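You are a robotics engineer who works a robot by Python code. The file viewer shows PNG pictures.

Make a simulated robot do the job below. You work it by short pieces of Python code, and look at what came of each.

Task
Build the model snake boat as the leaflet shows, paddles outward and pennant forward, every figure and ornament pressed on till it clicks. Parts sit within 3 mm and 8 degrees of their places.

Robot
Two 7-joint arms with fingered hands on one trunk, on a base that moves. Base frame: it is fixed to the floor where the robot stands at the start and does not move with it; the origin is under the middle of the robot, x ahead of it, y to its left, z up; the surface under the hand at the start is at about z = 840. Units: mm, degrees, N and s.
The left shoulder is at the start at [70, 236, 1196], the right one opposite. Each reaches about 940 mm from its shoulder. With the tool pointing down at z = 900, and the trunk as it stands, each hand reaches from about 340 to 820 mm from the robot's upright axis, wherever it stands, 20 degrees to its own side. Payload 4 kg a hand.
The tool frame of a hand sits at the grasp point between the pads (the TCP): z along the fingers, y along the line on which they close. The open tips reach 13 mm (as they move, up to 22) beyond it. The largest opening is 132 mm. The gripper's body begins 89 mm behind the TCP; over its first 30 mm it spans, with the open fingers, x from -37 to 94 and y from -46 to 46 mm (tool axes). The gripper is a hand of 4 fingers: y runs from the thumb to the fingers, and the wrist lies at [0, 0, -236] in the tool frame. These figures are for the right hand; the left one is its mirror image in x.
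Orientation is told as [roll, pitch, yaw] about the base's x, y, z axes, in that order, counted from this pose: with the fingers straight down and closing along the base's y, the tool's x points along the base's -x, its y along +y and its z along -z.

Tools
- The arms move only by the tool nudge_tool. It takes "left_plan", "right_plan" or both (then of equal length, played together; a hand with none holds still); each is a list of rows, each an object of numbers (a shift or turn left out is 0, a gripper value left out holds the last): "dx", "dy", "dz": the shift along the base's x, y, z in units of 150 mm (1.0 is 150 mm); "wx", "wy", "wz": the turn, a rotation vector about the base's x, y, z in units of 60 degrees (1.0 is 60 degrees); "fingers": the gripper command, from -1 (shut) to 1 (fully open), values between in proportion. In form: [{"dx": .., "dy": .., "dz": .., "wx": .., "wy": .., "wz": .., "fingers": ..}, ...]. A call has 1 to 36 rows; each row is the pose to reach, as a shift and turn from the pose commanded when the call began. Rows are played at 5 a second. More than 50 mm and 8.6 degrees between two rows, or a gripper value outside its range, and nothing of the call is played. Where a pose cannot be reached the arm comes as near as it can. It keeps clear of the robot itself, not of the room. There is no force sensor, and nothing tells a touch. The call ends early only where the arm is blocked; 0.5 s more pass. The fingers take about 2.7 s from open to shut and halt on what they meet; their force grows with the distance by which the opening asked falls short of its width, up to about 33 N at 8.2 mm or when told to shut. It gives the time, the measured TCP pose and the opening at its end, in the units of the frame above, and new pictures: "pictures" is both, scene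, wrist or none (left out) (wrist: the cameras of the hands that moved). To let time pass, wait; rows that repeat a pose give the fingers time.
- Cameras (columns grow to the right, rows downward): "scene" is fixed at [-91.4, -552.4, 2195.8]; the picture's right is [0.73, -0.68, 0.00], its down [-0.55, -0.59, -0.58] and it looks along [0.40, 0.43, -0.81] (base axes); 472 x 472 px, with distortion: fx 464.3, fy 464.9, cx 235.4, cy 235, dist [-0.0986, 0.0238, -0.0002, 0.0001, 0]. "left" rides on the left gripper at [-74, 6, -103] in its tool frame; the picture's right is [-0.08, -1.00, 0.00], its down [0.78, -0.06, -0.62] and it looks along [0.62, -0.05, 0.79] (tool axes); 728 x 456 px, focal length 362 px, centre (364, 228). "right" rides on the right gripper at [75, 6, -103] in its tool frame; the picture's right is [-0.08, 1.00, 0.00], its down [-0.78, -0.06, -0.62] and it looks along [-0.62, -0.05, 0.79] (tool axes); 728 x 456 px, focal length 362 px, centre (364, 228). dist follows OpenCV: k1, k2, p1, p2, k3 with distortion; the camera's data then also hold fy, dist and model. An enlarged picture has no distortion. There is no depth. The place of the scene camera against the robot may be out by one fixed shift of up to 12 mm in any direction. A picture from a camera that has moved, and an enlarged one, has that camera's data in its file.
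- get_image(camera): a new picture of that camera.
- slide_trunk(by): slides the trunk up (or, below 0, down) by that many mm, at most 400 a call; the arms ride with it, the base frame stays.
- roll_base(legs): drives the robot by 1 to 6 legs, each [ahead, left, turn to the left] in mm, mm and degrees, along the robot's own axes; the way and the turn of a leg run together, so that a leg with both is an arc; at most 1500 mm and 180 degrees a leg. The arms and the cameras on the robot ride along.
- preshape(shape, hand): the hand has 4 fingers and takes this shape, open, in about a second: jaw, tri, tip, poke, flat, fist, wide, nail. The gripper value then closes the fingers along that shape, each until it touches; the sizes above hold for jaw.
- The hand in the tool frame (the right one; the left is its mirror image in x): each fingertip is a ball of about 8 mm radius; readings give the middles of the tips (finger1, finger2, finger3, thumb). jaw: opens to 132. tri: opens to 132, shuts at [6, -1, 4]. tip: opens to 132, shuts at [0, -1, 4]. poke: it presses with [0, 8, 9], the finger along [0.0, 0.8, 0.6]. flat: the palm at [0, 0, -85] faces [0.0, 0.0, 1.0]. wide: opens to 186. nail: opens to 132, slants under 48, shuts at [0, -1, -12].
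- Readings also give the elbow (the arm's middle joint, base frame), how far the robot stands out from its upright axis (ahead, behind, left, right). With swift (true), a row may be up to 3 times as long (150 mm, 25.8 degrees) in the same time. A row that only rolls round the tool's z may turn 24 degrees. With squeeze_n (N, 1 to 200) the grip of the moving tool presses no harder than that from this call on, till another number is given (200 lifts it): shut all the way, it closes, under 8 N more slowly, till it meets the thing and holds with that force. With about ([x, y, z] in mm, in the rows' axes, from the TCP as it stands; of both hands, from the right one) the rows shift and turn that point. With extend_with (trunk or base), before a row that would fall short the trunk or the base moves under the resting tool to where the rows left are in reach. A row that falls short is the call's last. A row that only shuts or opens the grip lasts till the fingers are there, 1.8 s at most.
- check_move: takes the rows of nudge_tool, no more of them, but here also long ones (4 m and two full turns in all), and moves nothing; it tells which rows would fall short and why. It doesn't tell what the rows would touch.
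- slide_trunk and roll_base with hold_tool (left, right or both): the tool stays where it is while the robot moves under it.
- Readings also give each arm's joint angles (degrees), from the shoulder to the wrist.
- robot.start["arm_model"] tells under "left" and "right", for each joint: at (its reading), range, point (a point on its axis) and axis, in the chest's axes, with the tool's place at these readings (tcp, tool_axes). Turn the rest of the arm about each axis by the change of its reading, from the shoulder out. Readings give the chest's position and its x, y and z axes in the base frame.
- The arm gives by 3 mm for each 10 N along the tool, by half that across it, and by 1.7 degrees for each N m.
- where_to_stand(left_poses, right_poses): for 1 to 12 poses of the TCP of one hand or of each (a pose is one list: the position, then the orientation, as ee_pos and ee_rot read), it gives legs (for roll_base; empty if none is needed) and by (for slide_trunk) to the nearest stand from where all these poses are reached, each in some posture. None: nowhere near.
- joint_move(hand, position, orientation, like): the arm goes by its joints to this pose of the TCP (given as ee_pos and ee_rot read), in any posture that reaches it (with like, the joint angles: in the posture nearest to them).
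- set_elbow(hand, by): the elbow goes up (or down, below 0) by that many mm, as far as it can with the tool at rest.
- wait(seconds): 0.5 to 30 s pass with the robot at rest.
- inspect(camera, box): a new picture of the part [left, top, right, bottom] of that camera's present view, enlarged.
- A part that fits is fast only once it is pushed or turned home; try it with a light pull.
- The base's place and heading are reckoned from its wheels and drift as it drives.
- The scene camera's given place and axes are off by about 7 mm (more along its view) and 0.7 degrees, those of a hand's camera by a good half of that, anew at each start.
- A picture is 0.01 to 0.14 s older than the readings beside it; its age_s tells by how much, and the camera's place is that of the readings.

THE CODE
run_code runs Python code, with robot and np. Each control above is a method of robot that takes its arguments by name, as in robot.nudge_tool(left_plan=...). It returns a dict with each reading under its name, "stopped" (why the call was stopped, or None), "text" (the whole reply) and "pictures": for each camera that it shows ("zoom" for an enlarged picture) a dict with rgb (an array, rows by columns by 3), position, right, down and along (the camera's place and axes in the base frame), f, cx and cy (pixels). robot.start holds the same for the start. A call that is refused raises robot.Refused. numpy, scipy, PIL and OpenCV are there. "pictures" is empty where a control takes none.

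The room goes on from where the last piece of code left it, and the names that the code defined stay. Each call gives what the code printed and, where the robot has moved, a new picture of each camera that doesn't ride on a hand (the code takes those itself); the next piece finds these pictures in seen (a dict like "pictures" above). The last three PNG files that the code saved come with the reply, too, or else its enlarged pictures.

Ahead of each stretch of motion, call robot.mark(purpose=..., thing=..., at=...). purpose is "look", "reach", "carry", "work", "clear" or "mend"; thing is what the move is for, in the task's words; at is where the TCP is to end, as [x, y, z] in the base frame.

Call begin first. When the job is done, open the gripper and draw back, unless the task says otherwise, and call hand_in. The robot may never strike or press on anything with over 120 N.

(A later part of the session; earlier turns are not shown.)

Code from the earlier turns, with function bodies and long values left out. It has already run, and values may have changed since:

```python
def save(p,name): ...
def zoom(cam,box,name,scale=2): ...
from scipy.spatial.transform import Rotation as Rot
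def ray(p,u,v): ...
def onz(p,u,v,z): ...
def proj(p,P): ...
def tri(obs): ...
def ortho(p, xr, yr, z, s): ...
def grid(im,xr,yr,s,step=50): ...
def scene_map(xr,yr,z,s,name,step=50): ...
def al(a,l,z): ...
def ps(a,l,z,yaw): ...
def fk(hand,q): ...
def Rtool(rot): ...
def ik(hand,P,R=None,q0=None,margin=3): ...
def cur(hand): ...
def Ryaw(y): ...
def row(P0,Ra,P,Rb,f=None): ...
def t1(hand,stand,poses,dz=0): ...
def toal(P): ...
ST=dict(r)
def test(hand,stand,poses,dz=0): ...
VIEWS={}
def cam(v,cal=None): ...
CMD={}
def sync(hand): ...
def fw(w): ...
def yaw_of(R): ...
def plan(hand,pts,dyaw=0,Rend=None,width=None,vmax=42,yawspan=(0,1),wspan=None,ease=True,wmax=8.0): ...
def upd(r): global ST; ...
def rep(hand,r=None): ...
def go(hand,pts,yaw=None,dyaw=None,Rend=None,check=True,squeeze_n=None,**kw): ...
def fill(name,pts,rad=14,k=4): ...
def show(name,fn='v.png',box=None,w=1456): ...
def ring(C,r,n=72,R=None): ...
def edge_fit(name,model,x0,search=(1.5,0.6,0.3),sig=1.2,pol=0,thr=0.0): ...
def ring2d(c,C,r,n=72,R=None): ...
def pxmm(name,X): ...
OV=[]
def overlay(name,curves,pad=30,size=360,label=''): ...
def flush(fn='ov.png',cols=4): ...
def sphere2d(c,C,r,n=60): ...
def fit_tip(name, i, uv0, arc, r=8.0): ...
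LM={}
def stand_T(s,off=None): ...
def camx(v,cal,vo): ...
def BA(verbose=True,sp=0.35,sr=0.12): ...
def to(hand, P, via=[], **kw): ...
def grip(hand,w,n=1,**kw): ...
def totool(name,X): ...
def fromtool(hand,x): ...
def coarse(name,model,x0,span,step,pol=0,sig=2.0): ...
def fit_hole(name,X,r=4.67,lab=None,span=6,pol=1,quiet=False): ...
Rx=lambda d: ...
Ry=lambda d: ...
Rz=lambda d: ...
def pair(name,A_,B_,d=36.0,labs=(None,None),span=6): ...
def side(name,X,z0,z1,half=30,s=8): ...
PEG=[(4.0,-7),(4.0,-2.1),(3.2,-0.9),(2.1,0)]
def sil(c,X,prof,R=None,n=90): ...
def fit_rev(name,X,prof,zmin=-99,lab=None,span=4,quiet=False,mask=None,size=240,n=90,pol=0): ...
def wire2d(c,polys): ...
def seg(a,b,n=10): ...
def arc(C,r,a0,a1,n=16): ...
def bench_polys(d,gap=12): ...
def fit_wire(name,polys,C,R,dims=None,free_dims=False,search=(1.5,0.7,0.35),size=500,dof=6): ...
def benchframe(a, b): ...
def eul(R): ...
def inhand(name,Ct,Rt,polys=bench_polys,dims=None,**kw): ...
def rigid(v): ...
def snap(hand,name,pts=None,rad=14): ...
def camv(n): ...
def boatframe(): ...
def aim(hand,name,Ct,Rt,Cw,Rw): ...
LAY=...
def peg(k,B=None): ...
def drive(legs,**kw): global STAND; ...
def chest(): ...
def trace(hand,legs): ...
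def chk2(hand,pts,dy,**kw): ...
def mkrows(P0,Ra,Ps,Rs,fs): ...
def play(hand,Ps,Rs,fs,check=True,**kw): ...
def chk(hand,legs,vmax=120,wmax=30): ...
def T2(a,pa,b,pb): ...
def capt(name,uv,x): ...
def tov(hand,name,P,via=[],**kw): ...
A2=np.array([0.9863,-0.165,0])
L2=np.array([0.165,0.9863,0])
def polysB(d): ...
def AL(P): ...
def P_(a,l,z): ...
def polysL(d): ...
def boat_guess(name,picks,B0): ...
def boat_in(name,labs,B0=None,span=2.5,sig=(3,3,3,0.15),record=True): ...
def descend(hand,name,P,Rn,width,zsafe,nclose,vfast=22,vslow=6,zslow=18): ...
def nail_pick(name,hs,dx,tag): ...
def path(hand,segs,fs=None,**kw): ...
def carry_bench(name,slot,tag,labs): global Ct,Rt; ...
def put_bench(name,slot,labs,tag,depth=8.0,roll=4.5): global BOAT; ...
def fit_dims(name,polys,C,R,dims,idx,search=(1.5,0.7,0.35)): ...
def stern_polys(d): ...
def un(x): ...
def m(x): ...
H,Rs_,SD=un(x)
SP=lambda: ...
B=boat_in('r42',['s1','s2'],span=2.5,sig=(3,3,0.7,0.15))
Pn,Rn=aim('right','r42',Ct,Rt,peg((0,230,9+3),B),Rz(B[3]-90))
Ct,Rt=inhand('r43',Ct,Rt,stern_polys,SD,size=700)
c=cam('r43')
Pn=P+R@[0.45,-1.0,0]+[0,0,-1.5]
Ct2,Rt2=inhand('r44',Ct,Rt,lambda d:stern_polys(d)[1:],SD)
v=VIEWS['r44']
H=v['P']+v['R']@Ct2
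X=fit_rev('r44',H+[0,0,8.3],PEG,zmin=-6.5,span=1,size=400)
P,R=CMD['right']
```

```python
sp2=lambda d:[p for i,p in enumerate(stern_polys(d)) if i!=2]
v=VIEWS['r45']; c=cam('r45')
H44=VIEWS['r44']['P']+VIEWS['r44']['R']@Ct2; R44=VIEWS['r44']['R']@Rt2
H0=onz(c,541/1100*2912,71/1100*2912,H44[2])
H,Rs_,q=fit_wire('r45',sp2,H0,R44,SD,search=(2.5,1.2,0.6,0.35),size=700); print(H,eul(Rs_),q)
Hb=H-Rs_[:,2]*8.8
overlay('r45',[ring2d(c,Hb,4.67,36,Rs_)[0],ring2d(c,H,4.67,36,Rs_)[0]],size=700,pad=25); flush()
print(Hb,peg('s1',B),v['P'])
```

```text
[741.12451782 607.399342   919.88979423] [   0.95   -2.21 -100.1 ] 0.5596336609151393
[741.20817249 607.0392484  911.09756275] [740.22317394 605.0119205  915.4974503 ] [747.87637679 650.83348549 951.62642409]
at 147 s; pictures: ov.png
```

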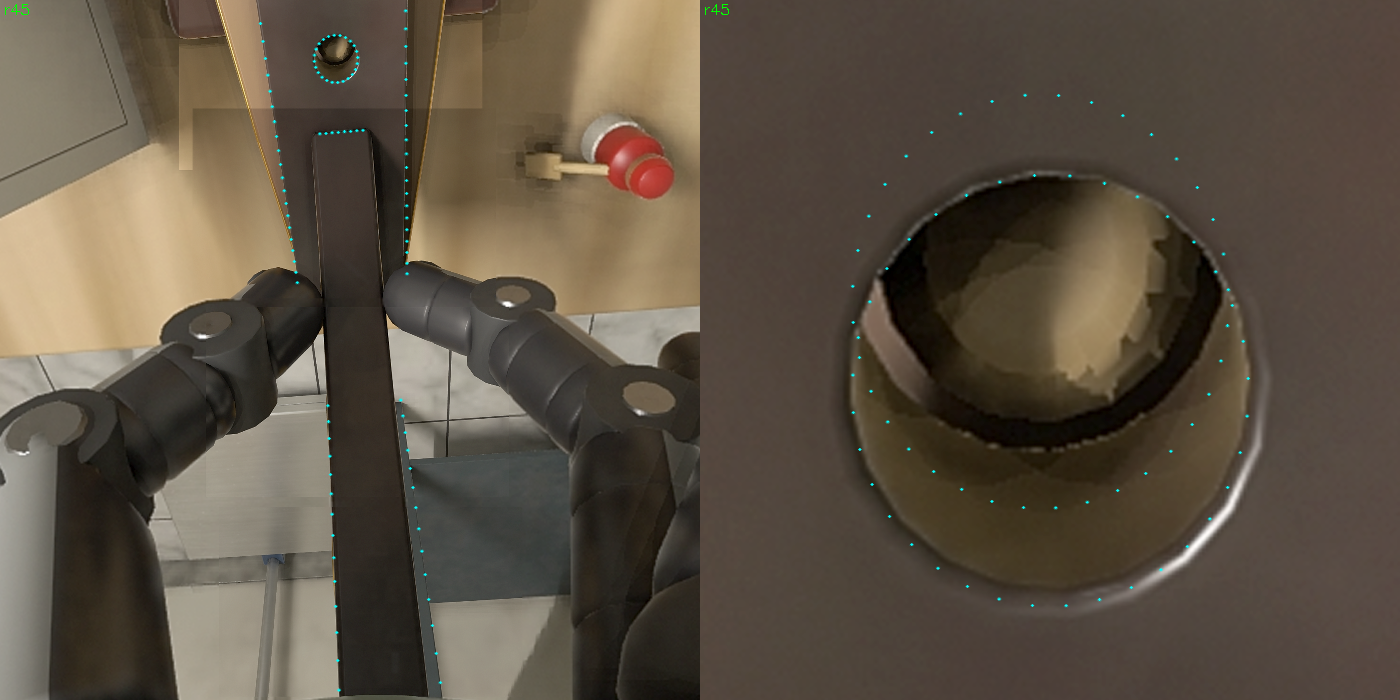

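```python
P,R=CMD['right']; off=P-VIEWS['r45']['P']
Rl=Ryaw(B[3]+90); tgt=peg((0,230-17.5,0),B)+Rl@[0,0.7,0]+off; tgt[2]=948
robot.mark(purpose='work',thing='stern piece (press it on)',at=[float(tgt[0]),float(tgt[1]),921])
Ps=[P,P+(tgt-P)*0.12+[0,0,1]]+[P+(tgt-P)*t+[0,0,3*(1-t)] for t in(.35,.6,.85,1,1,1)]
play('right',Ps,[R]*2+[Rl]*6,[fw(24)]*4+[fw(6)]*4); print(ST['right_fingertips'])
snap('right','r46',[peg('s1',B)+[0,0,8],peg('s2',B)+[0,0,14]],rad=18); show('r46',w=1100)
```

```text
right t 149.2 pos [735.4 587.6 946. ] rot [0.0, 0.2, 80.0] w 5.8 meas-cmd [-2.1 -1.7 -2. ] q [116.5, -3.1, -116.2, 82.8, -65.8, 29.4, -2.5]  
[[22.9, 96.7, -6.3], [0.2, 5.8, 3.1], [-23.1, 101.3, -10.1], [0.8, -7.8, 2.2]]
at 149 s; pictures: scene, v.png
```

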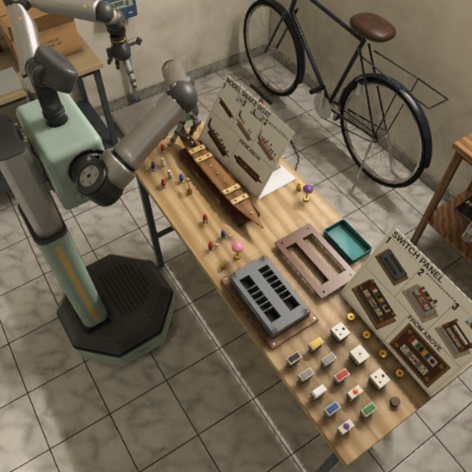

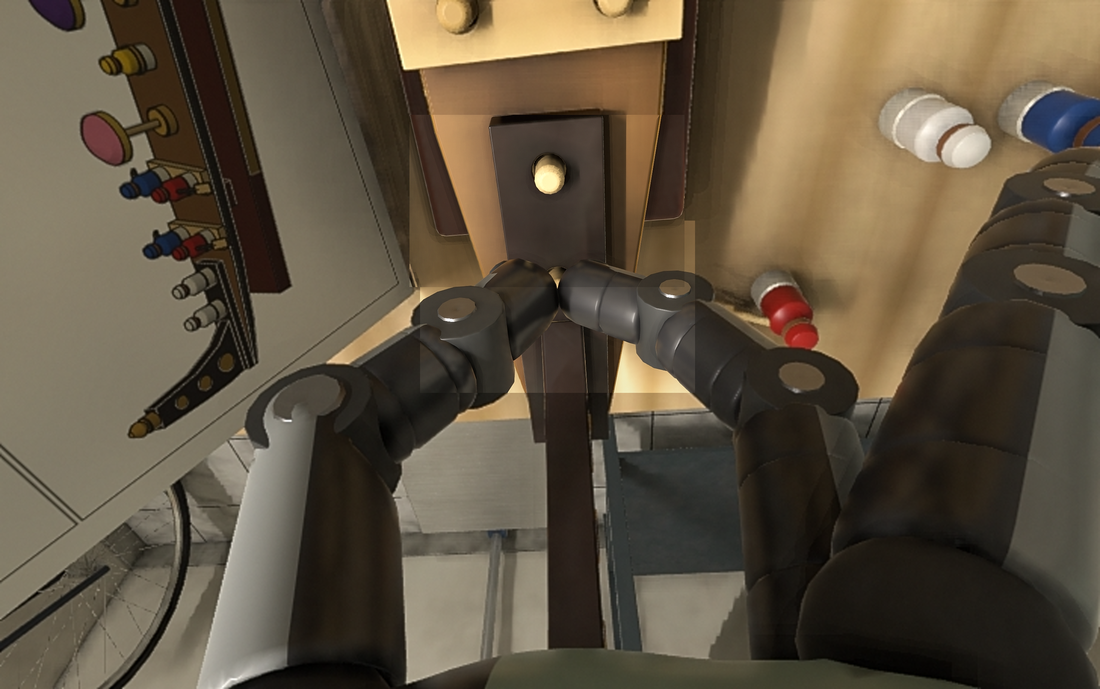

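```python
fill('r46',[peg('b1n'),peg('b1f'),peg((0,305,-8)),peg((0,180,-8))],14)
B=boat_in('r46',['s2','b1f'],B,span=2,sig=(3,3,1,0.15))
def sp3(d):
    return [seg([50,-13,0],[50,13,0]),seg([50,-13,-8.6],[50,13,-8.6])]+[seg([48,s*15,0],[12,s*15,0],14) for s in(-1,1)]+[seg([-55,s*15,0],[-73,s*15,0],8) for s in(-1,1)]+[seg([-75,s*9,0],[-75,s*14,0],4) for s in(-1,1)]
H,Rs_,q=fit_wire('r46',sp3,peg((0,230,-8.3),B),Rz(B[3]-90),SD,search=(2,1,0.5,0.35),size=700); print(H-peg('s1',B),eul(Rs_),q); flush()
show('r46',box=[290,50,440,200],w=800)
```

```text
r46 boat [700.68 379.01 915.74  -9.8 ] d [-0.63  0.68  0.24 -0.06] {'s2': 0.4, 'b1f': 0.3}
[ 0.05583937 -0.63042428 -7.94705684] [  -0.     -0.2  -100.03] 0.1013129573365589
at 149 s; pictures: v.png
```

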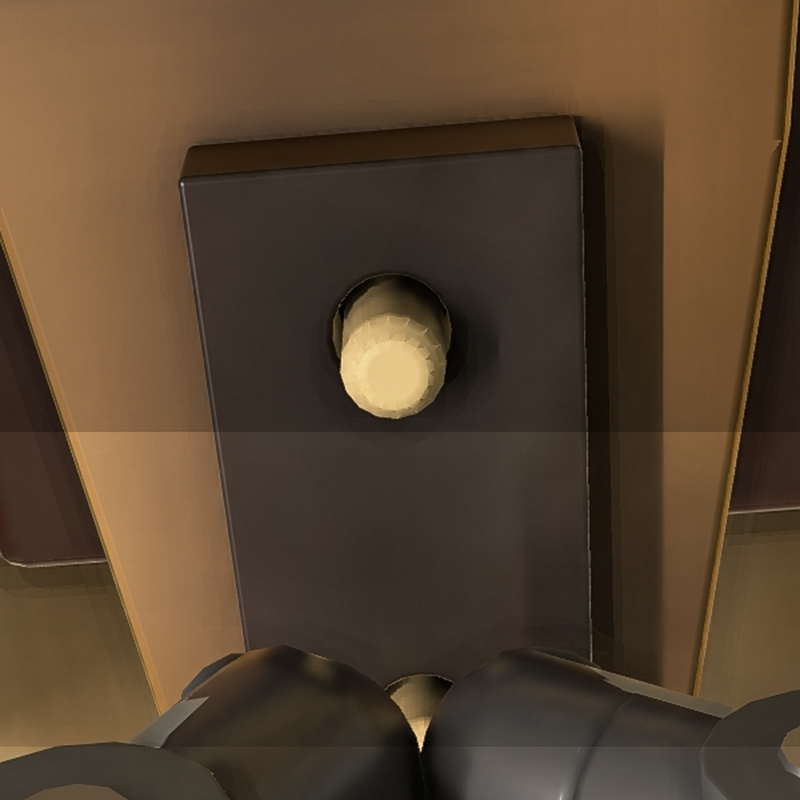

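```python
BOAT=B; ZTB=841.0
FIGP=[(9.5,0),(9.5,11),(8.5,11.05),(9.0,25),(7.2,28.3),(4.2,31),(5.8,33.5),(6.2,37),(6.5,37.5),(5.3,41.6),(2.5,42.8),(0.1,43.1)]
def fig_at(name,uv,z=ZTB): X=onz(cam(name),uv[0]*2,uv[1]*2,z+41.5); return np.r_[X[:2],z]
F={}
for k,(n,uv) in dict(redA=('r31',(879,392)),blueA=('r31',(670,472)),whiteA=('r31',(813,510)),whiteB=('r31',(894,631)),redB=('r42',(943,320)),blueB=('r42',(1278,52)),redC=('r39',(666,653)),blueD=('r39',(817,584)),redD=('r39',(890,646))).items():
    F[k]=fit_rev(n,fig_at(n,uv),FIGP,zmin=8,span=2.5,size=300,n=120)
flush(cols=5)
F['blueC']=onz(cam('r42'),1178*2,330*2,ZTB+8)*[1,1,0]+[0,0,ZTB]
PH={}
for k,(n,uv) in dict(redA=('r31',(942,289)),blueA=('r31',(600,428)),redB=('r42',(838,294)),blueB=('r31',(1047,502)),blueC=('r42',(1101,357)),redC=('r39',(721,607)),blueD=('r39',(816,493)),redD=('r39',(866,562))).items():
    d=onz(cam(n),uv[0]*2,uv[1]*2,ZTB+5)-F[k]; PH[k]=np.degrees(np.arctan2(d[1],d[0])); print(k,F[k].round(1),toal(F[k]),round(PH[k]),round(np.linalg.norm(d[:2]),1))
F['pennant']=np.array([591.7,420.1,ZTB]); F['pink']=onz(cam('r39'),997*2,488*2,ZTB+11)*[1,1,0]+[0,0,ZTB]; F['finial']=np.array([461,84,ZTB])
F['purple']=np.r_[LM['umb'][:2]+[-2.5,0.7],ZTB]; F['singer']=np.r_[LM['singer'][:2]+[-2.5,0.7],ZTB]
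print(capt('r40',(1305,237),33),capt('r40',(1362,365),33),VIEWS['r40']['tips'][0])
print(capt('l1',(34,316),-33),capt('l1',(44,464),-33),VIEWS['l1']['tips'][0])
P,R=CMD['right']
for dz in [0,100,200]:
    for k in ['blueC','blueB','redB','redD','pink','finial']:
        print(dz,k,chk('right',[([P+[0,0,60-dz],F[k]+[0,0,130-dz]],0),([F[k]+[0,0,20-dz]],0)],vmax=100)[:150])
    print(dz,'top',chk('right',[([P+[-40,0,160-dz],peg((0,295,160-dz))],0),([peg((0,295,120-dz))],0)])[:150])
```

```text
r31 None [537.96 514.07 841.  ] q 0.42
r31 None [606.4  488.58 841.  ] q 0.39
r31 None [584.88 535.14 841.  ] q 0.45
r31 None [606.57 607.75 841.  ] q 0.40
r42 None [655.4  671.78 841.  ] q 0.45
r42 None [563.54 614.83 841.  ] q 0.51
r39 None [543.15 271.17 841.  ] q 0.03
r39 None [543.51 173.98 841.  ] q 0.31
r39 None [477.91 166.47 841.  ] q 0.28
redA [538.  514.1 841. ] [450.9 591.9 841. ] 168 29.3
blueA [606.4 488.6 841. ] [522.5 577.4 841. ] -32 30.1
redB [655.4 671.8 841. ] [542.2 766.  841. ] -2 30.3
blueB [563.5 614.8 841. ] [460.4 695.4 841. ] 155 30.6
blueC [561.1 717.1 841. ] [442.  796.1 841. ] 15 27.8
redC [543.2 271.2 841. ] [494.  352.8 841. ] -131 30.4
blueD [543.5 174.  841. ] [509.6 256.9 841. ] -35 30.5
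redD [477.9 166.5 841. ] [446.  239.2 841. ] -13 31.2
[ 33.   71.2 -22.9] [ 33.   58.7 -51.7] [23.4, 78.4, 2.5]
[-33.   76.4 -33.9] [-33.   58.6 -57.1] [-23.2, 102.3, -11.5]
0 blueC 7 every row is in reach
0 blueB 6 every row is in reach
0 redB 5 every row is in reach
0 redD 13 right hand would fall short: row 11, 12, 13 (row 11: joint 3, 5 at its end (1 is at the shoulder); short by 40.0 mm and 0.0 degrees; another postur
0 pink 14 right hand would fall short: row 12, 13, 14 (row 12: joint 3, 5 at its end (1 is at the shoulder); short by 67.0 mm and 0.0 degrees; another postur
0 finial 14 right hand would fall short: row 11, 12, 13, 14 (row 11: joint 3, 5 at its end (1 is at the shoulder); short by 18.0 mm and 0.0 degrees; another po
0 top 5 right hand would fall short: row 4 (row 4: the arm would meet the robot's body; short by 11.0 mm and 0.0 degrees; another posture of the arm reaches
100 blueC 7 every row is in reach
100 blueB 6 every row is in reach
100 redB 5 every row is in reach
100 redD 12 every row is in reach
100 pink 13 every row is in reach
100 finial 14 right hand would fall short: row 12, 13 (row 12: joint 3, 5 at its end (1 is at the shoulder); short by 65.0 mm and 0.0 degrees; another posture of
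100 top 2 every row is in reach
200 blueC 8 every row is in reach
200 blueB 7 every row is in reach
200 redB 6 every row is in reach
200 redD 13 every row is in reach
200 pink 15 every row is in reach
200 finial 15 every row is in reach
200 top 2 every row is in reach
at 149 s; pictures: scene, ov.png
```

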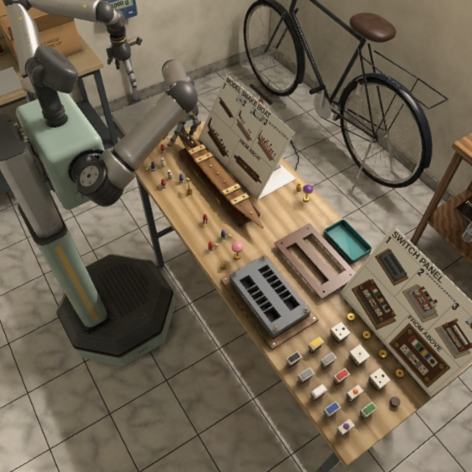

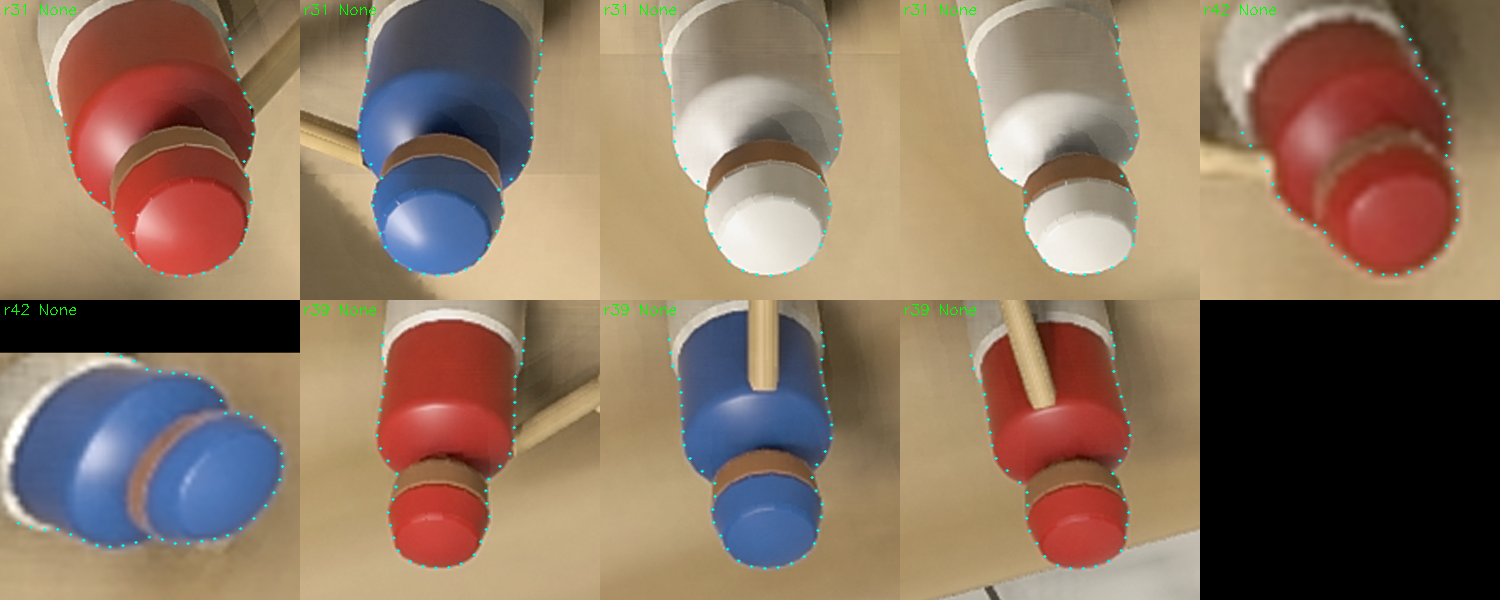

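```python
def chain(pts,rs,step=4):
    out=[]
    for (a,b,ra,rb) in zip(pts[:-1],pts[1:],rs[:-1],rs[1:]):
        n=max(2,int(np.linalg.norm(np.subtract(b,a))/step)); out.append(np.c_[np.linspace(a,b,n),np.linspace(ra,rb,n)])
    return np.vstack(out)
def hand_spheres(w,states=(0,0.5,1)):
    d=w-17; S=[]
    S.append(chain([[0,w/2+8,5],[0,31.6+.41*d,-13.2-.06*d],[0,43.7+.25*d,-44],[0,30,-88]],[9,10.5,12,12]))
    S.append(chain([[0,-w/2-9.5,4],[0,-27.5-.41*d,-17],[0,-48-.25*d,-45],[0,-32,-88]],[10,12.5,14,14]))
    for s in states:
        T=np.array([102,-12])*(1-s)+np.array([76,4])*s; K1=np.array([80,-31])*(1-s)+np.array([70,-22])*s; K2=np.array([60,-56])*(1-s)+np.array([58,-51])*s
        for x in(-23,23): S.append(chain([[x,*T],[x,*K1],[x,*K2],[x,30,-88]],[9,10.5,12,12]))
    S.append(np.array([[x,y,z,16] for x in(-24,0,24) for y in(-30,0,30) for z in(-101,-125,-150,-175)]))
    S.append(chain([[40,6,-125],[78,6,-108]],[12,20]))
    return np.vstack(S)
def fig_spheres(k,P,ph=None):
    P=np.array(P,float); u=None if ph is None else np.array([np.cos(np.radians(ph)),np.sin(np.radians(ph)),0])
    if k in('pink','purple'):
        return np.vstack([chain([P+[0,0,3],P+[0,0,5]],[12,12]),chain([P+[0,0,10],P+[0,0,56]],[3,3]),np.c_[ring(P+[0,0,60.5],15,16),np.full(16,6)],[[*(P+[0,0,62]),14]]])
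    if k=='pennant':
        return np.vstack([chain([P+[0,0,3],P+[0,0,5]],[11,11]),chain([P+[0,0,10],P+[0,0,54]],[3,3]),chain([P+[0,0,46],P+[0,0,46]+u*32],[8,2])])
    if k=='finial': return chain([P+[0,0,5],P+[0,0,14],P+[0,0,22]],[10,9,4])
    S=[chain([P+[0,0,3],P+[0,0,23]],[9.5,9.3]),chain([P+[0,0,34],P+[0,0,37.5]],[6.5,6.5])]
    if u is not None: S.append(chain([P+u*8+[0,0,25],P+u*22+[0,0,13],P+u*29+[0,0,6]],[2,4,4.5]))
    return np.vstack(S)
PH['pennant']=25.; PLACED={}
def stern_spheres():
    S=[]
    for z in range(0,112,6):
        xf=np.interp(z,[0,19,55,112],[-15.5,-32,-46,-54])
        for x in np.arange(-72,xf-4,5): S.append([*peg((0,230-x,-8.3+z)),7])
    S.append([*peg((0,295,107)),6]); return np.array(S)
def boxdist(P,lo,hi): d=np.maximum(np.maximum(lo-P,P-hi),0); return np.linalg.norm(d,axis=1)
def clearance(P,R,w,skip=(),states=(0,0.5,1),held=None):
    Hs=hand_spheres(w,states)
    if held is not None: Hs=np.vstack([Hs,held])
    W=P+Hs[:,:3]@R.T; r_=Hs[:,3]; out={}
    obs={k:fig_spheres(k,F[k],PH.get(k)) for k in F if k not in skip}; obs['stern']=stern_spheres()
    for k,S in obs.items(): out[k]=(np.linalg.norm(W[:,None]-S[None,:,:3],axis=2)-r_[:,None]-S[None,:,3]).min()
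    Q=(W-BOAT[:3])@Rz(BOAT[3])
    if 'boat' not in skip:
        out['hull']=(boxdist(Q,np.array([-35,-305,-75]),np.array([35,305,-17]))-r_).min(); out['plinth']=(boxdist(Q,np.array([-50,-235,-75]),np.array([50,235,-58]))-r_).min()
        out['pegs']=min((np.linalg.norm(Q-np.array(LAY[k])+[0,0,4],axis=1)-r_-4).min() for k in LAY if k not in skip)
        out['bench']=min((boxdist(Q,np.array([-34,s-11,-17]),np.array([34,s+11,-8.3]))-r_).min() for s in(-155,-100,100,155))
    a=W@A2; l=W@L2; dl=((LEAFA+(W[:,2]-841)*0.58)-a)*0.865; e=np.maximum(np.maximum(345-l,l-775),0)
    out['leaflet']=(np.where(e>0,np.hypot(np.maximum(dl,0),e),dl)-r_).min()
    out['panel']=(boxdist(np.c_[a,l,W[:,2]],np.array([405,-170,841]),np.array([575,112,890]))-r_).min()
    return out
def worst(o,n=2): return [(k,round(float(o[k]),1)) for k in sorted(o,key=o.get)[:n]]
c=cam('r39'); print(AL(onz(c,458*2,268*2,841))); c=cam('r42'); print(AL(onz(c,474*2,278*2,841))); LEAFA=697
GZ=21.5
def pick_clear(k,yaw,skip=(),w=26,gz=GZ): return worst(clearance(F[k]+[0,0,gz],Ryaw(yaw),w,(k,)+tuple(skip)))
for k in ['redA','redB','redC','redD','blueA','blueB','blueC','blueD']:
    y170=PH[k]+(0 if k.startswith('red') else 180)
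    print(k,'for 170: yaw',round((y170+90)%360-90),pick_clear(k,y170),'| for -10: yaw',round((y170+270)%360-90),pick_clear(k,y170+180))
for k in ['whiteA','whiteB']:
    print(k,[(y_,pick_clear(k,y_)[0]) for y_ in range(-40,200,20)])
```

```text
[711.6 340.3 841. ]
[700.8 758.7 841. ]
redA for 170: yaw 168 [('whiteA', 21.4), ('pennant', 30.9)] | for -10: yaw -12 [('blueB', 3.4), ('whiteB', 8.8)]
redB for 170: yaw -2 [('plinth', 35.0), ('whiteB', 35.2)] | for -10: yaw 178 [('stern', -10.3), ('plinth', 2.1)]
redC for 170: yaw 229 [('hull', -6.3), ('plinth', -0.2)] | for -10: yaw 49 [('hull', 45.5), ('bench', 45.9)]
redD for 170: yaw -13 [('redC', 3.4), ('finial', 35.7)] | for -10: yaw 167 [('finial', 4.5), ('pink', 10.7)]
blueA for 170: yaw 148 [('pennant', -15.6), ('whiteA', 22.6)] | for -10: yaw -32 [('plinth', 2.1), ('hull', 8.0)]
blueB for 170: yaw -25 [('blueC', 4.8), ('redB', 17.6)] | for -10: yaw 155 [('redA', -12.3), ('whiteA', 13.6)]
blueC for 170: yaw 195 [('blueB', -14.2), ('whiteB', 1.2)] | for -10: yaw 15 [('blueB', 41.4), ('whiteB', 54.4)]
blueD for 170: yaw 145 [('pink', -9.1), ('finial', 10.3)] | for -10: yaw -35 [('plinth', 5.1), ('hull', 11.5)]
whiteA [(-40, ('whiteB', -9.8)), (-20, ('whiteB', -0.0)), (0, ('whiteB', -16.0)), (20, ('blueA', -1.8)), (40, ('blueB', -6.7)), (60, ('blueA', 11.8)), (80, ('redA', -0.2)), (100, ('redA', 0.8)), (120, ('redA', -2.9)), (140, ('redA', 7.0)), (160, ('pennant', 8.4)), (180, ('pennant', -0.8))]
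whiteB [(-40, ('redB', 1.4)), (-20, ('redB', -16.9)), (0, ('blueC', 7.6)), (20, ('blueC', 8.0)), (40, ('blueC', 1.2)), (60, ('blueB', -1.2)), (80, ('blueB', -10.1)), (100, ('blueB', -2.0)), (120, ('redA', 8.1)), (140, ('whiteA', -9.8)), (160, ('redA', -2.1)), (180, ('whiteA', -16.0))]
at 149 s; pictures: none, as the robot has not moved
```

```python
def segs_to_rows(hand,segs):
    keep=CMD[hand]; PP=[];RR=[];FF=[]
    for s in segs:
        s=dict(s); pts=s.pop('pts')
        if 'Rend' in s and 'dyaw' not in s: s['dyaw']=(yaw_of(s['Rend'])-yaw_of(CMD[hand][1])+180)%360-180
        rows,Ps,Rs=plan(hand,pts,**s); PP+=list(Ps);RR+=Rs;FF+=[x.get('fingers') for x in rows]; CMD[hand]=(Ps[-1],Rs[-1])
    CMD[hand]=keep; return PP,RR,FF
OFF=np.array([1.2,1.5,1.2])   # command minus true place, typical
def safe(segs,w=28,skip=(),held=None,minc=2.0,dry=False,**kw):
    PP,RR,FF=segs_to_rows('right',segs); best={}
    prev=CMD['right']
    for P,R in zip(PP,RR):
        for Pq,Rq in [((P+prev[0])/2,Rot.from_matrix([R,prev[1]]).mean().as_matrix()),(P,R)]:
            for k,d in clearance(Pq-OFF,Rq,w,skip,held=held).items(): best[k]=min(best.get(k,1e9),d)
        prev=(P,R)
    print('rows',len(PP),'clear',worst(best,3))
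    if dry: return
    assert min(best.values())>minc,'too close'
    return play('right',PP,RR,FF,**kw)
def approach(k,yaw,dyaw=None,via=None,hz=64,w=28,rise=22,skip=(),**kw):
    P,R=CMD['right']; T=F[k]+[0,0,hz]+OFF
    robot.mark(purpose='reach',thing=NAME[k],at=[float(q) for q in F[k]+[0,0,GZ]])
    pts=([P+[0,0,rise]] if rise else [])+(via if via is not None else [np.r_[(P[:2]+T[:2])/2,max(P[2]+rise,T[2]+30)]])+[T]
    s=dict(pts=pts,Rend=Ryaw(yaw),width=w,yawspan=kw.pop('yawspan',(0.15,0.9)),wmax=8.4,wspan=kw.pop('wspan',None))
    if dyaw is not None: s['dyaw']=dyaw
    return safe([s],w=w,skip=skip,**kw)
NAME={k:('red rower' if k.startswith('red') else 'blue rower' if k.startswith('blue') else 'white helmsman' if k.startswith('white') else {'pink':'pink umbrella','purple':'purple umbrella','singer':'yellow figure','finial':'stern ornament'}.get(k,k)) for k in F}
approach('whiteA',60,rise=0,via=[np.array([660,560,950.])])
snap('right','r47',[F['whiteA']+[0,0,z] for z in(5,35)],rad=14); show('r47')
X=fit_rev('r47',F['whiteA'],FIGP,zmin=-1,span=2.5,size=700,n=160); flush()
```

```text
rows 7 clear [('whiteA', 15.3), ('pegs', 18.8), ('blueA', 25.0)]
right t 151.0 pos [584.8 533.8 904.2] rot [-0.2, -0.2, 59.8] w 27.4 meas-cmd [-1.3 -2.8 -2. ] q [113.6, 12.7, -109.9, 121.5, -65.8, 11.9, 39.0]  
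r47 None [584.85 534.74 841.  ] q 0.40
at 151 s; pictures: scene, v.png, ov.png
```

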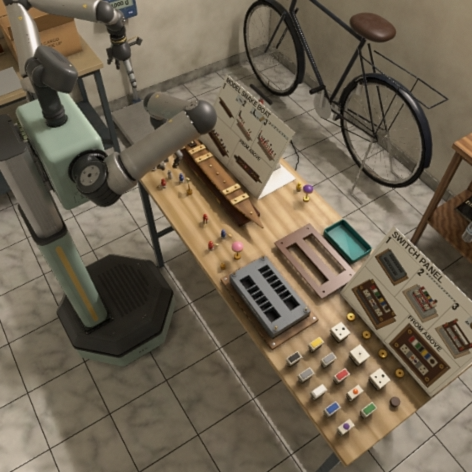

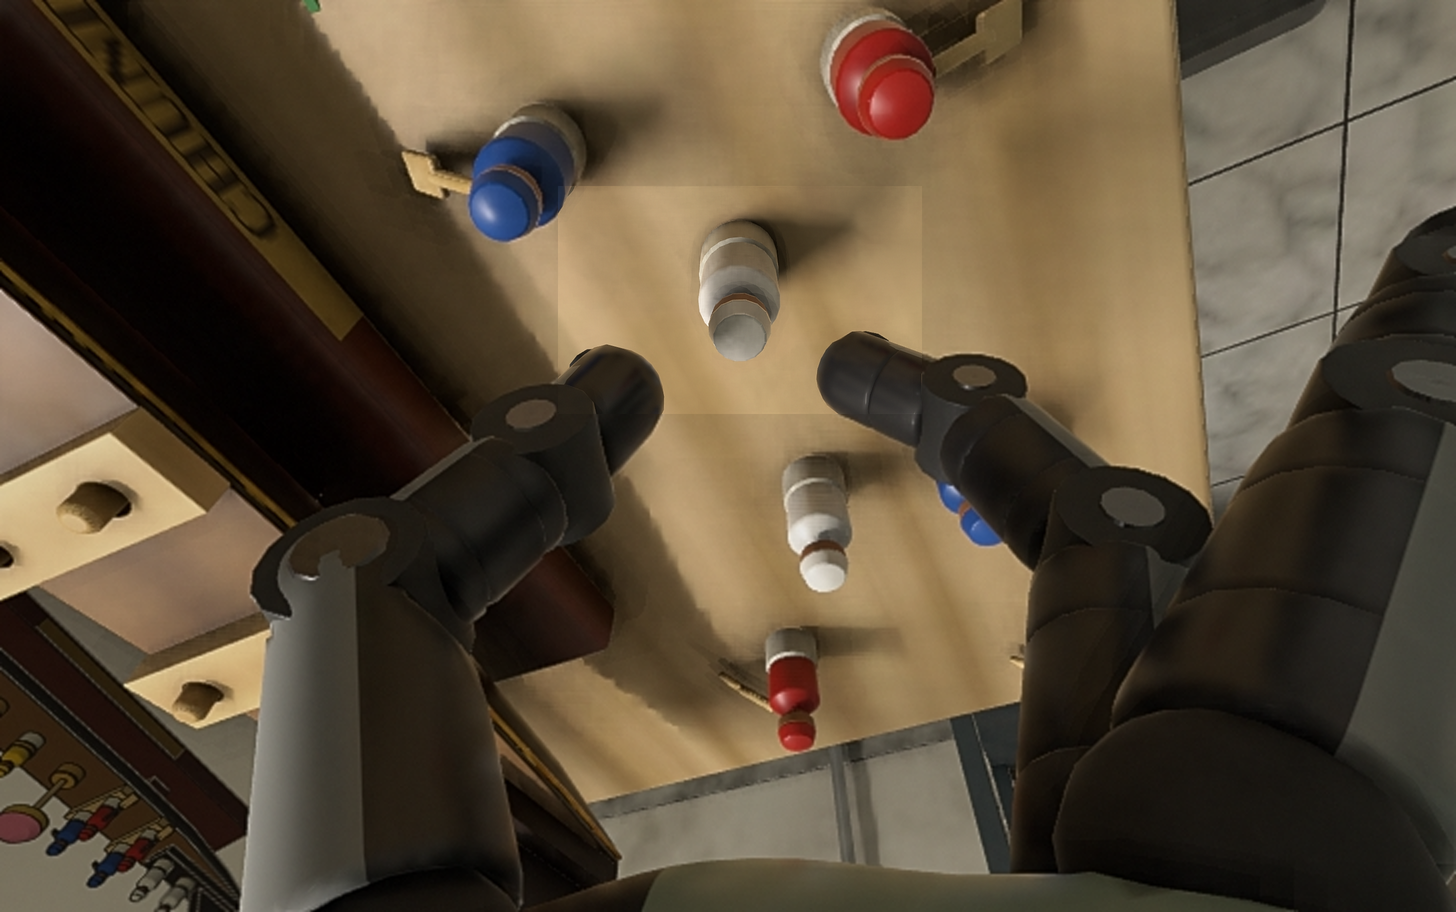

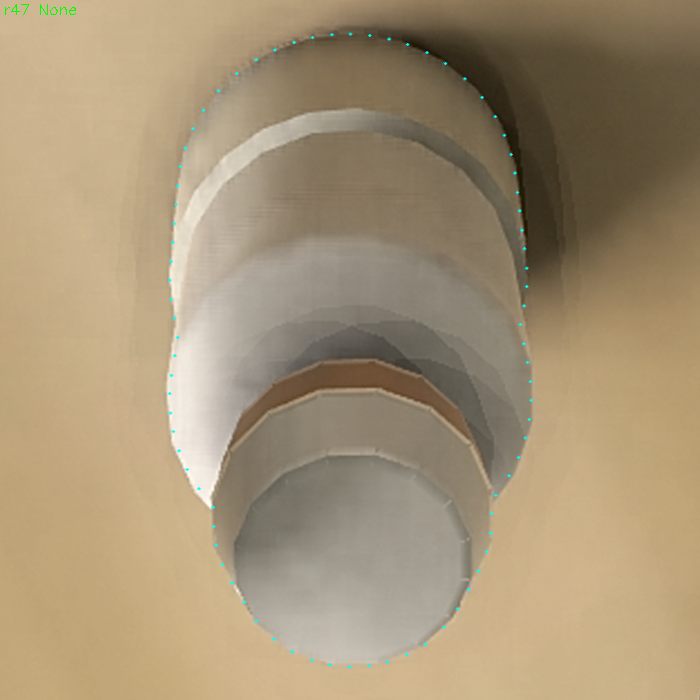

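```python
F['whiteA']=X
def lower_on(name,X,gz=GZ,yaw=None,w=None):
    v=VIEWS[name]; Rn=(CMD['right'][1] if yaw is None else Ryaw(yaw)@v['R'].T@v['cmd'][1])
    Rt_=v['R'] if yaw is None else Ryaw(yaw)
    return descend('right',name,X+[0,0,gz]+Rt_@[0,1.5,0],Rn,w,v['cmd'][0][2]-4,1,vfast=16,vslow=7,zslow=12)
lower_on('r47',X)
snap('right','r48',[X+[0,0,z] for z in(5,35)],rad=14); show('r48',box=[240,100,500,300],w=900)
nof=lambda p,nn,zs:(zs<9)|(zs>27)
X2=fit_rev('r48',X,FIGP,zmin=-1,span=2.5,size=700,n=160); flush(); print(totool('r48',X2),ST['right_fingertips'])
```

```text
right t 152.6 pos [584.2 536.  862.9] rot [-0.2, -0.1, 59.8] w 27.4 meas-cmd [-1.  -1.5 -1.1] q [108.7, 11.1, -113.2, 119.8, -64.3, 6.3, 38.1]  
r48 None [584.69 534.68 841.  ] q 0.61
[ 0.46510083 -1.55695118 22.02173486] [[23.1, 103.1, -12.2], [0.2, 21.8, 5.9], [-22.8, 102.9, -12.0], [0.0, -23.8, 4.0]]
at 153 s; pictures: scene, v.png, ov.png
```

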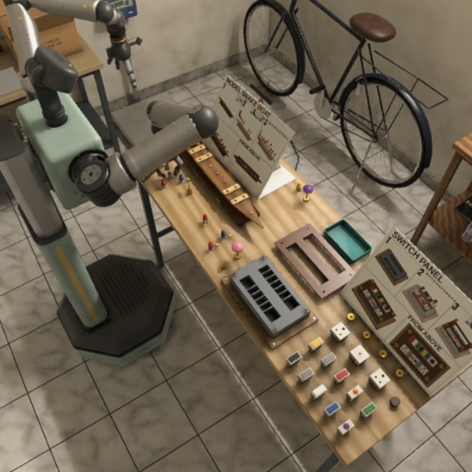

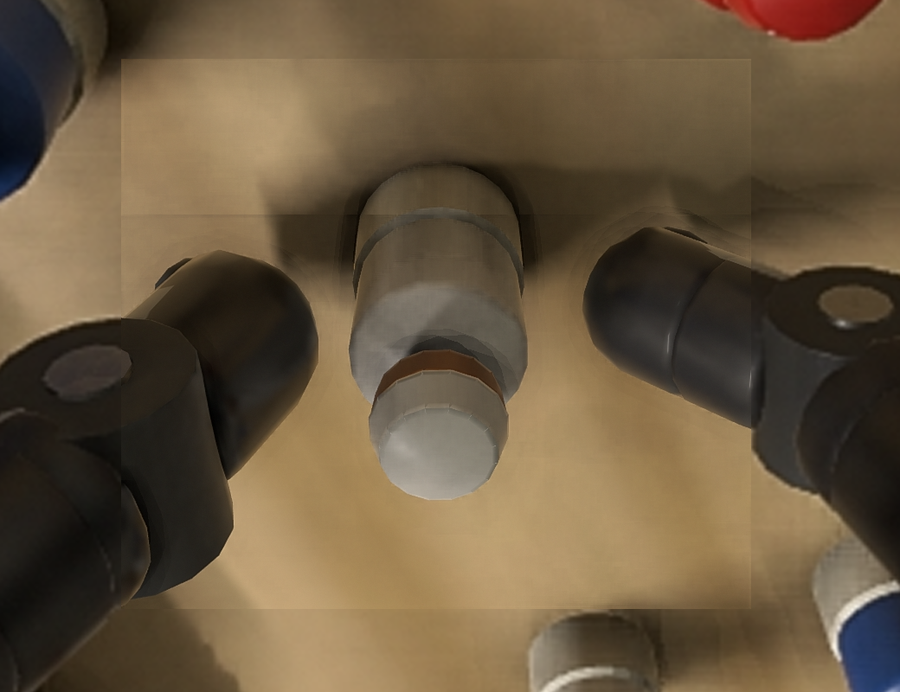

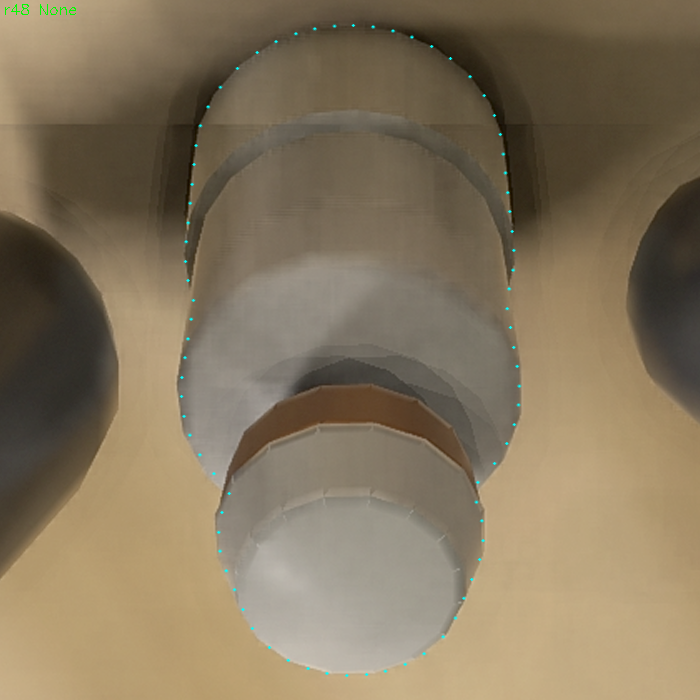

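```python
RINGS=[(9.5,11,70),(8.5,11.05,65),(6.5,37.5,75),(5.3,41.6,85)]
def fit5(name,X,R,prof=FIGP,rings=RINGS,mask=None,search=(1.5,0.7,0.35),size=500,fix_tilt=False,extra=None,span=0):
    c=cam(name); k=pxmm(name,X); X=np.array(X,float)
    for it in range(2):
        p,nn,zs=sil(c,X,prof,R,n=150); sel=np.ones(len(p),bool) if mask is None else mask(p,nn,zs); p,nn,zs=p[sel],nn[sel],zs[sel]
        o=R.T@(c['position']-X); D=np.array([R.T@ray(c,*q) for q in p]); Q=o+D*((zs-o[2])/D[:,2])[:,None]
        a0=np.degrees(np.arctan2(o[1],o[0])); Qs=[Q];N=[nn]
        for r_,z,ha in rings:
            A_=arc([0,0,z],r_,a0-ha,a0+ha,16); Qs.append(A_); N.append(wire2d(c,[X+A_@R.T])[1])
        Q=np.vstack(Qs);N=np.vstack(N); ctr=np.array([0,0,prof[-1][1]/2])
        def pose(x):
            w=np.zeros(3) if fix_tilt else R@np.array([x[3],x[4],0])/30
            R_=Rot.from_rotvec(w).as_matrix()@R; return X+x[:3]+R@ctr-R_@ctr,R_
        def m(x):
            X_,R_=pose(x); return proj(c,X_+Q@R_.T),N
        x=np.zeros(5)
        if it==0 and span>0: x=coarse(name,m,x,span,0.15)
        x,q,e=edge_fit(name,m,x,search=[max(s*k,2) for s in (search if it==0 else search[-2:])]); pts=m(x)[0]; X,R=pose(x)
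    overlay(name,[pts],size=size,pad=20); return X,R,q
def tilt(R): return np.degrees(R[:2,2]).round(2)
for n in ['r47','r48']:
    Xa,Ra,q=fit5(n,X2,np.eye(3)); print(n,Xa.round(2),tilt(Ra),round(q,2))
grip('right',0,n=4,squeeze_n=15)
snap('right','r49',[X+[0,0,20]],rad=20)
nof=lambda p,nn,zs:(zs<9)|(zs>24)
Xa,Ra,q=fit5('r49',X2,np.eye(3),mask=nof,span=2); print(Xa.round(2),tilt(Ra),round(q,2),totool('r49',Xa).round(2)); flush()
```

```text
r47 [584.55 534.32 842.69] [-0.46 -0.85] 0.43
r48 [584.32 534.13 842.78] [-0.74 -1.22] 0.47
right t 154.4 pos [584.2 536.  862.9] rot [-0.2, -0.1, 59.8] w 12.9 meas-cmd [-1.  -1.5 -1.1] q [108.7, 11.1, -113.2, 119.8, -64.3, 6.3, 38.1]  
   tips [[22.3, 87.6, -1.2], [-1.0, 12.8, 5.4], [-23.1, 87.4, -0.7], [0.3, -15.9, 2.7]]
[583.94 534.15 843.93] [-2.08 -0.43] 0.34 [ 1.29 -1.18 19.09]
at 154 s; pictures: scene, ov.png
```

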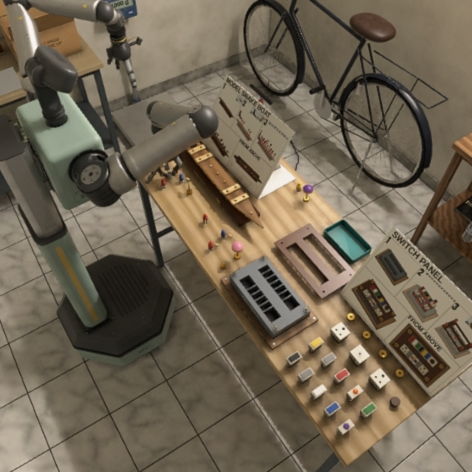

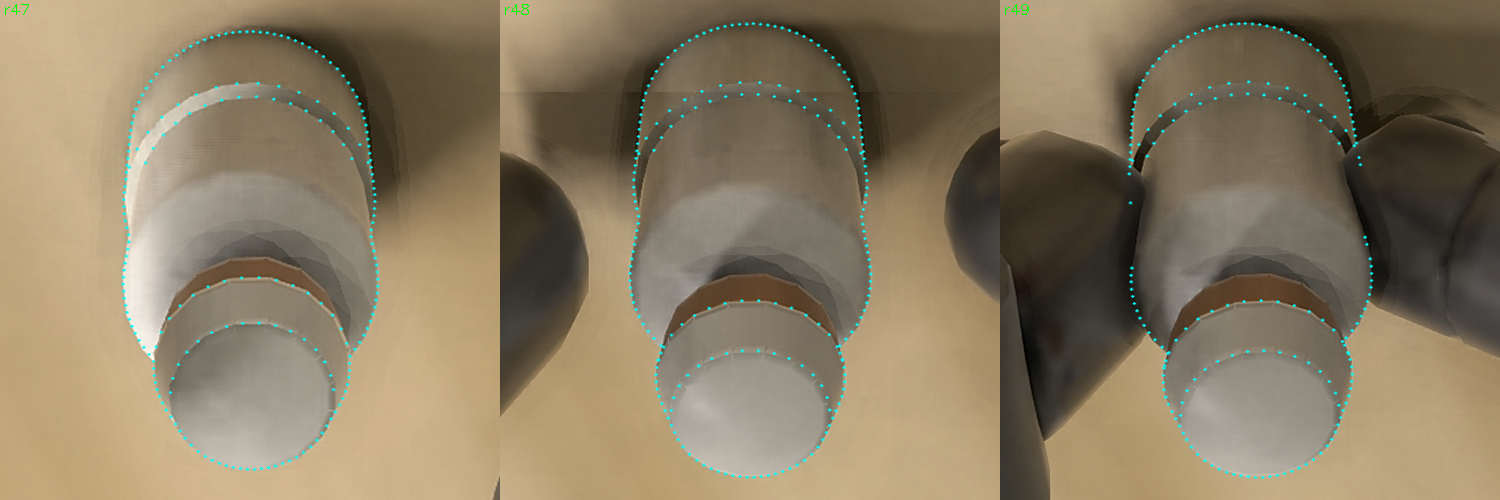

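```python
G={}   # state of the held figure
def set_bias(name,Xtrue,prof=FIGP,rings=RINGS,mask=None):
    v=VIEWS[name]; Xa,Ra,q=fit5(name,Xtrue,np.eye(3),prof,rings,mask=mask,size=400)
    G.update(prof=prof,rings=rings,mask=mask,dX=v['R'].T@(Xa-Xtrue),dR=v['R'].T@Ra@v['R'],fX=v['R'].T@(Xa-v['P']),fR=v['R'].T@Ra); print('bias',G['dX'].round(2),tilt(Ra),'at',totool(name,Xtrue).round(2))
def held(name,span=1.5,quiet=False):
    v=VIEWS[name]; Xa,Ra,q=fit5(name,v['P']+v['R']@G['fX'],v['R']@G['fR'],G['prof'],G['rings'],mask=G['mask'],span=span,size=400)
    G['fX']=v['R'].T@(Xa-v['P']); G['fR']=v['R'].T@Ra
    G['X']=G['fX']-G['dX']; G['ax']=(G['fR']@(v['R'].T@np.eye(3)).T@G['dR'].T@v['R'].T)[:,2] if False else G['dR'].T@G['fR'][:,2]
    print(name,'held at',G['X'].round(2),'axis tilt (tool x,y)',np.degrees(G['ax'][:2]).round(2),'q %.2f'%q,'world',(v['P']+v['R']@G['X']).round(2))
def upright(yaw):
    """tool orientation at this yaw that makes the held figure vertical"""
    a=G['ax']/np.linalg.norm(G['ax']); w=np.cross(a,[0,0,-1.]); return Ryaw(yaw)@Rot.from_rotvec(w).as_matrix()
def aim_fig(name,Xw,yaw):
    v=VIEWS[name]; R=upright(yaw); P=Xw-R@G['X']; return v['cmd'][0]+(P-v['P']),R@v['R'].T@v['cmd'][1]
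def held_spheres(k):
    S=fig_spheres(k,[0,0,0],G.get('ph')); return np.c_[G['X']+S[:,:3]*[1,-1,-1],S[:,3]]
def carry(name,k,slot,yaw,dyaw=None,top=None,via=None,gap=3.5,skip=(),yawspan=(0.25,0.85),**kw):
    Xw=(peg(slot) if isinstance(slot,str) else slot)+[0,0,gap]; Pn,Rn=aim_fig(name,Xw,yaw); P=CMD['right'][0]
    Pn=Pn-(VIEWS[name]['cmd'][0]-VIEWS[name]['P'])+OFF
    robot.mark(purpose='carry',thing=NAME[k],at=[float(q) for q in Pn-OFF-[0,0,gap+8.3]])
    top=Pn[2]+42 if top is None else top
    pts=[P+[0,0,30],P+[0,0,62]]+(via if via is not None else [np.r_[P[:2]*0.6+Pn[:2]*0.4,top]])+[np.r_[Pn[:2],min(top-8,Pn[2]+32)],Pn]
    s=dict(pts=pts,Rend=Rn,yawspan=yawspan,vmax=34,wmax=8.4)
    if dyaw is not None: s['dyaw']=dyaw
    return safe([s],w=ST['right_width']+2,skip=(k,)+((slot,) if isinstance(slot,str) else ())+tuple(skip),held=held_spheres(k),**kw)
set_bias('r48',X2,mask=nof); held('r49'); OV.clear()
carry('r49','whiteA','s1',BOAT[3]+90,minc=-1)
snap('right','r50',[fromtool('right',G['X']-[0,0,20]),peg('s2')],rad=20); show('r50'); held('r50'); flush()
```

```text
bias [ 0.68  0.04 -1.8 ] [-0.74 -1.2 ] at [ 0.47 -1.56 22.02]
r49 held at [ 0.62 -1.22 20.87] axis tilt (tool x,y) [-0.06  1.36] q 0.31 world [584.32 534.71 842.15]
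rows 14 clear [('stern', 10.0), ('hull', 14.0), ('blueA', 14.3)]
right t 157.7 pos [739.4 606.5 940.1] rot [1.5, 0.0, 80.3] w 12.9 meas-cmd [-1.  -1.4 -1.2] q [116.1, -6.8, -117.9, 78.3, -64.2, 32.8, -2.9]  
r50 held at [ 0.71 -1.3  20.74] axis tilt (tool x,y) [-0.06  1.61] q 0.41 world [739.68 606.1  918.12]
at 158 s; pictures: scene, v.png, ov.png
```

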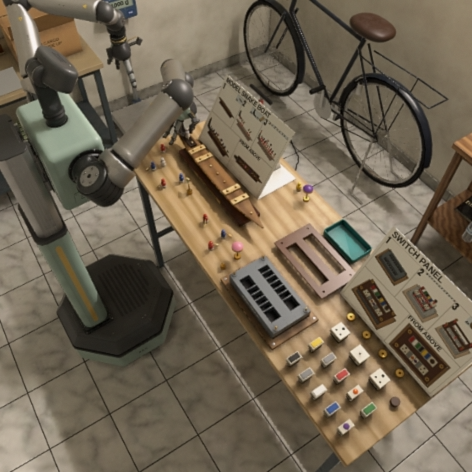

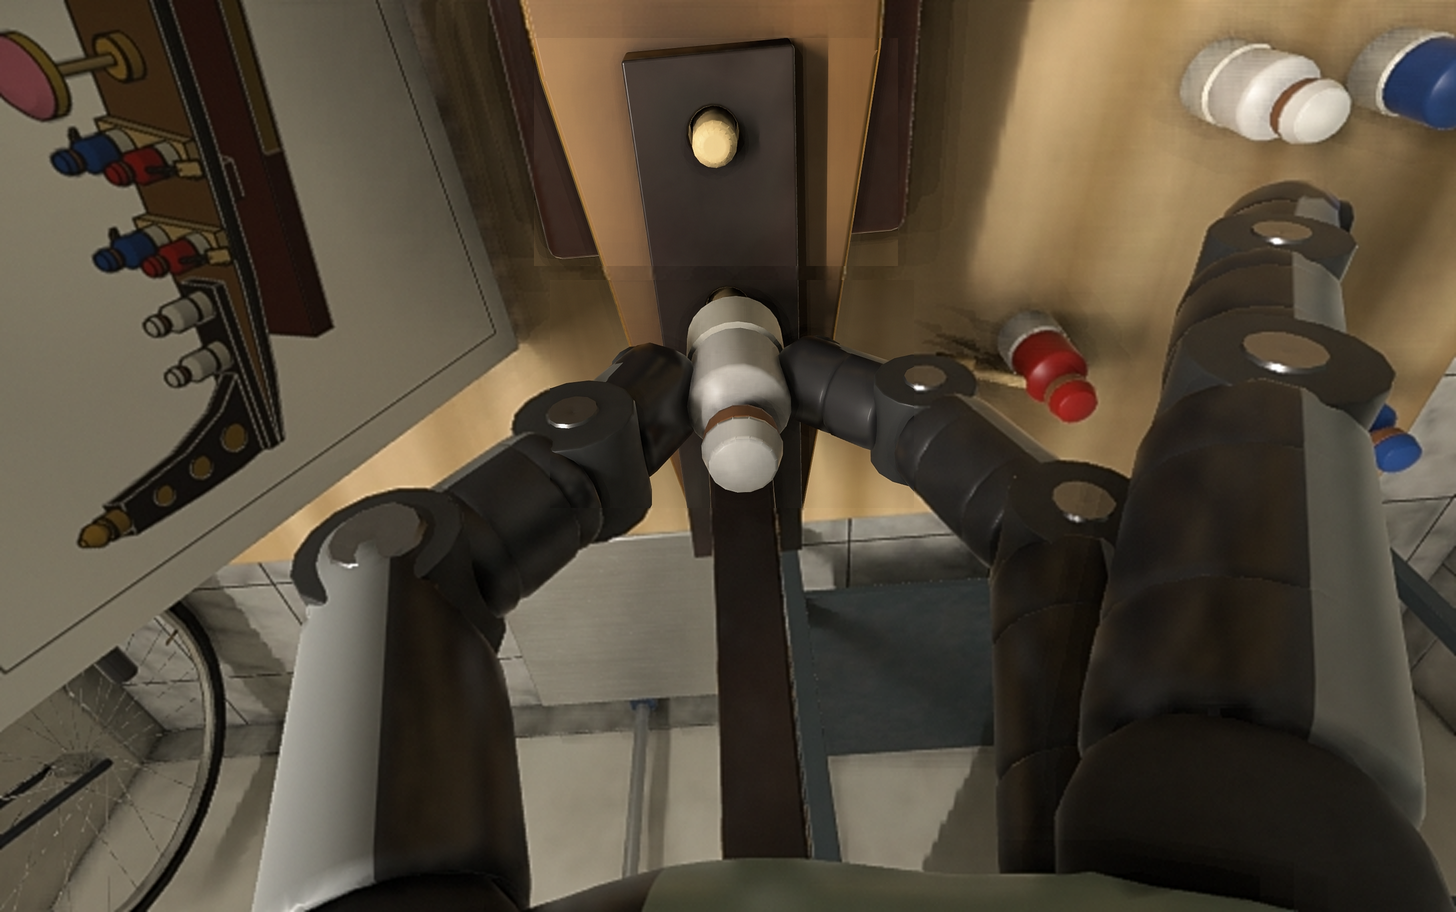

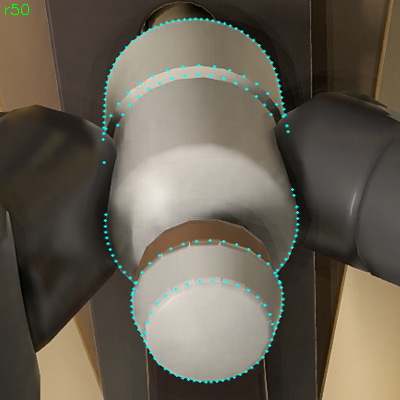

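```python
fill('r50',[peg((0,305,-8))],20)
H,Rs_,q=fit_wire('r50',sp3,peg((0,229.4,-8)),Rz(BOAT[3]-90),SD,search=(2,1,0.5,0.35),dof=4); print(H,q)
B0=BOAT.copy(); B0[2]=(H[2]+8.1+BOAT[2])/2
B=boat_in('r50',['s2'],B0,span=2,sig=(3,3,0.2,0.05)); flush()
v=VIEWS['r50']; print('figure - peg',(v['P']+v['R']@G['X']-peg('s1',B)).round(2))
Pn,Rn=aim_fig('r50',peg('s1',B),B[3]+90); G.update(P0=Pn,R0=Rn,B=B)
play('right',[Pn+[0,0,z] for z in(1.5,0,-1.5,-3,-4.5,-6)],[Rn]*6,[None]*6)
snap('right','r51',[fromtool('right',G['X']-[0,0,20]),peg('s2')],rad=20); held('r51')
B=boat_in('r51',['s2'],B,span=2,sig=(3,3,0.5,0.05)); v=VIEWS['r51']; print('figure - peg',(v['P']+v['R']@G['X']-peg('s1',B)).round(2)); flush('ov2.png')
```

```text
[740.29898032 605.09099997 906.26730643] 0.30824974037488834
r50 boat [700.99 378.05 915.05  -9.8 ] d [ 0.32 -0.96 -0.   -0.  ] {'s2': 0.0}
figure - peg [-0.48  1.41  3.07]
right t 159.2 pos [738.3 604.8 929.2] rot [1.3, -0.2, 80.3] w 12.9 meas-cmd [-2.7 -1.6 -3.1] q [115.2, -6.6, -118.2, 78.6, -63.8, 31.8, -2.7]  
r51 held at [ 0.35 -1.46 20.7 ] axis tilt (tool x,y) [0.96 1.98] q 0.35 world [739.51 604.86 909.46]
r51 boat [700.61 378.41 915.05  -9.8 ] d [-0.38  0.36  0.    0.  ] {'s2': 0.0}
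figure - peg [-0.27 -0.19 -5.6 ]
at 159 s; pictures: scene, ov.png, ov2.png
```

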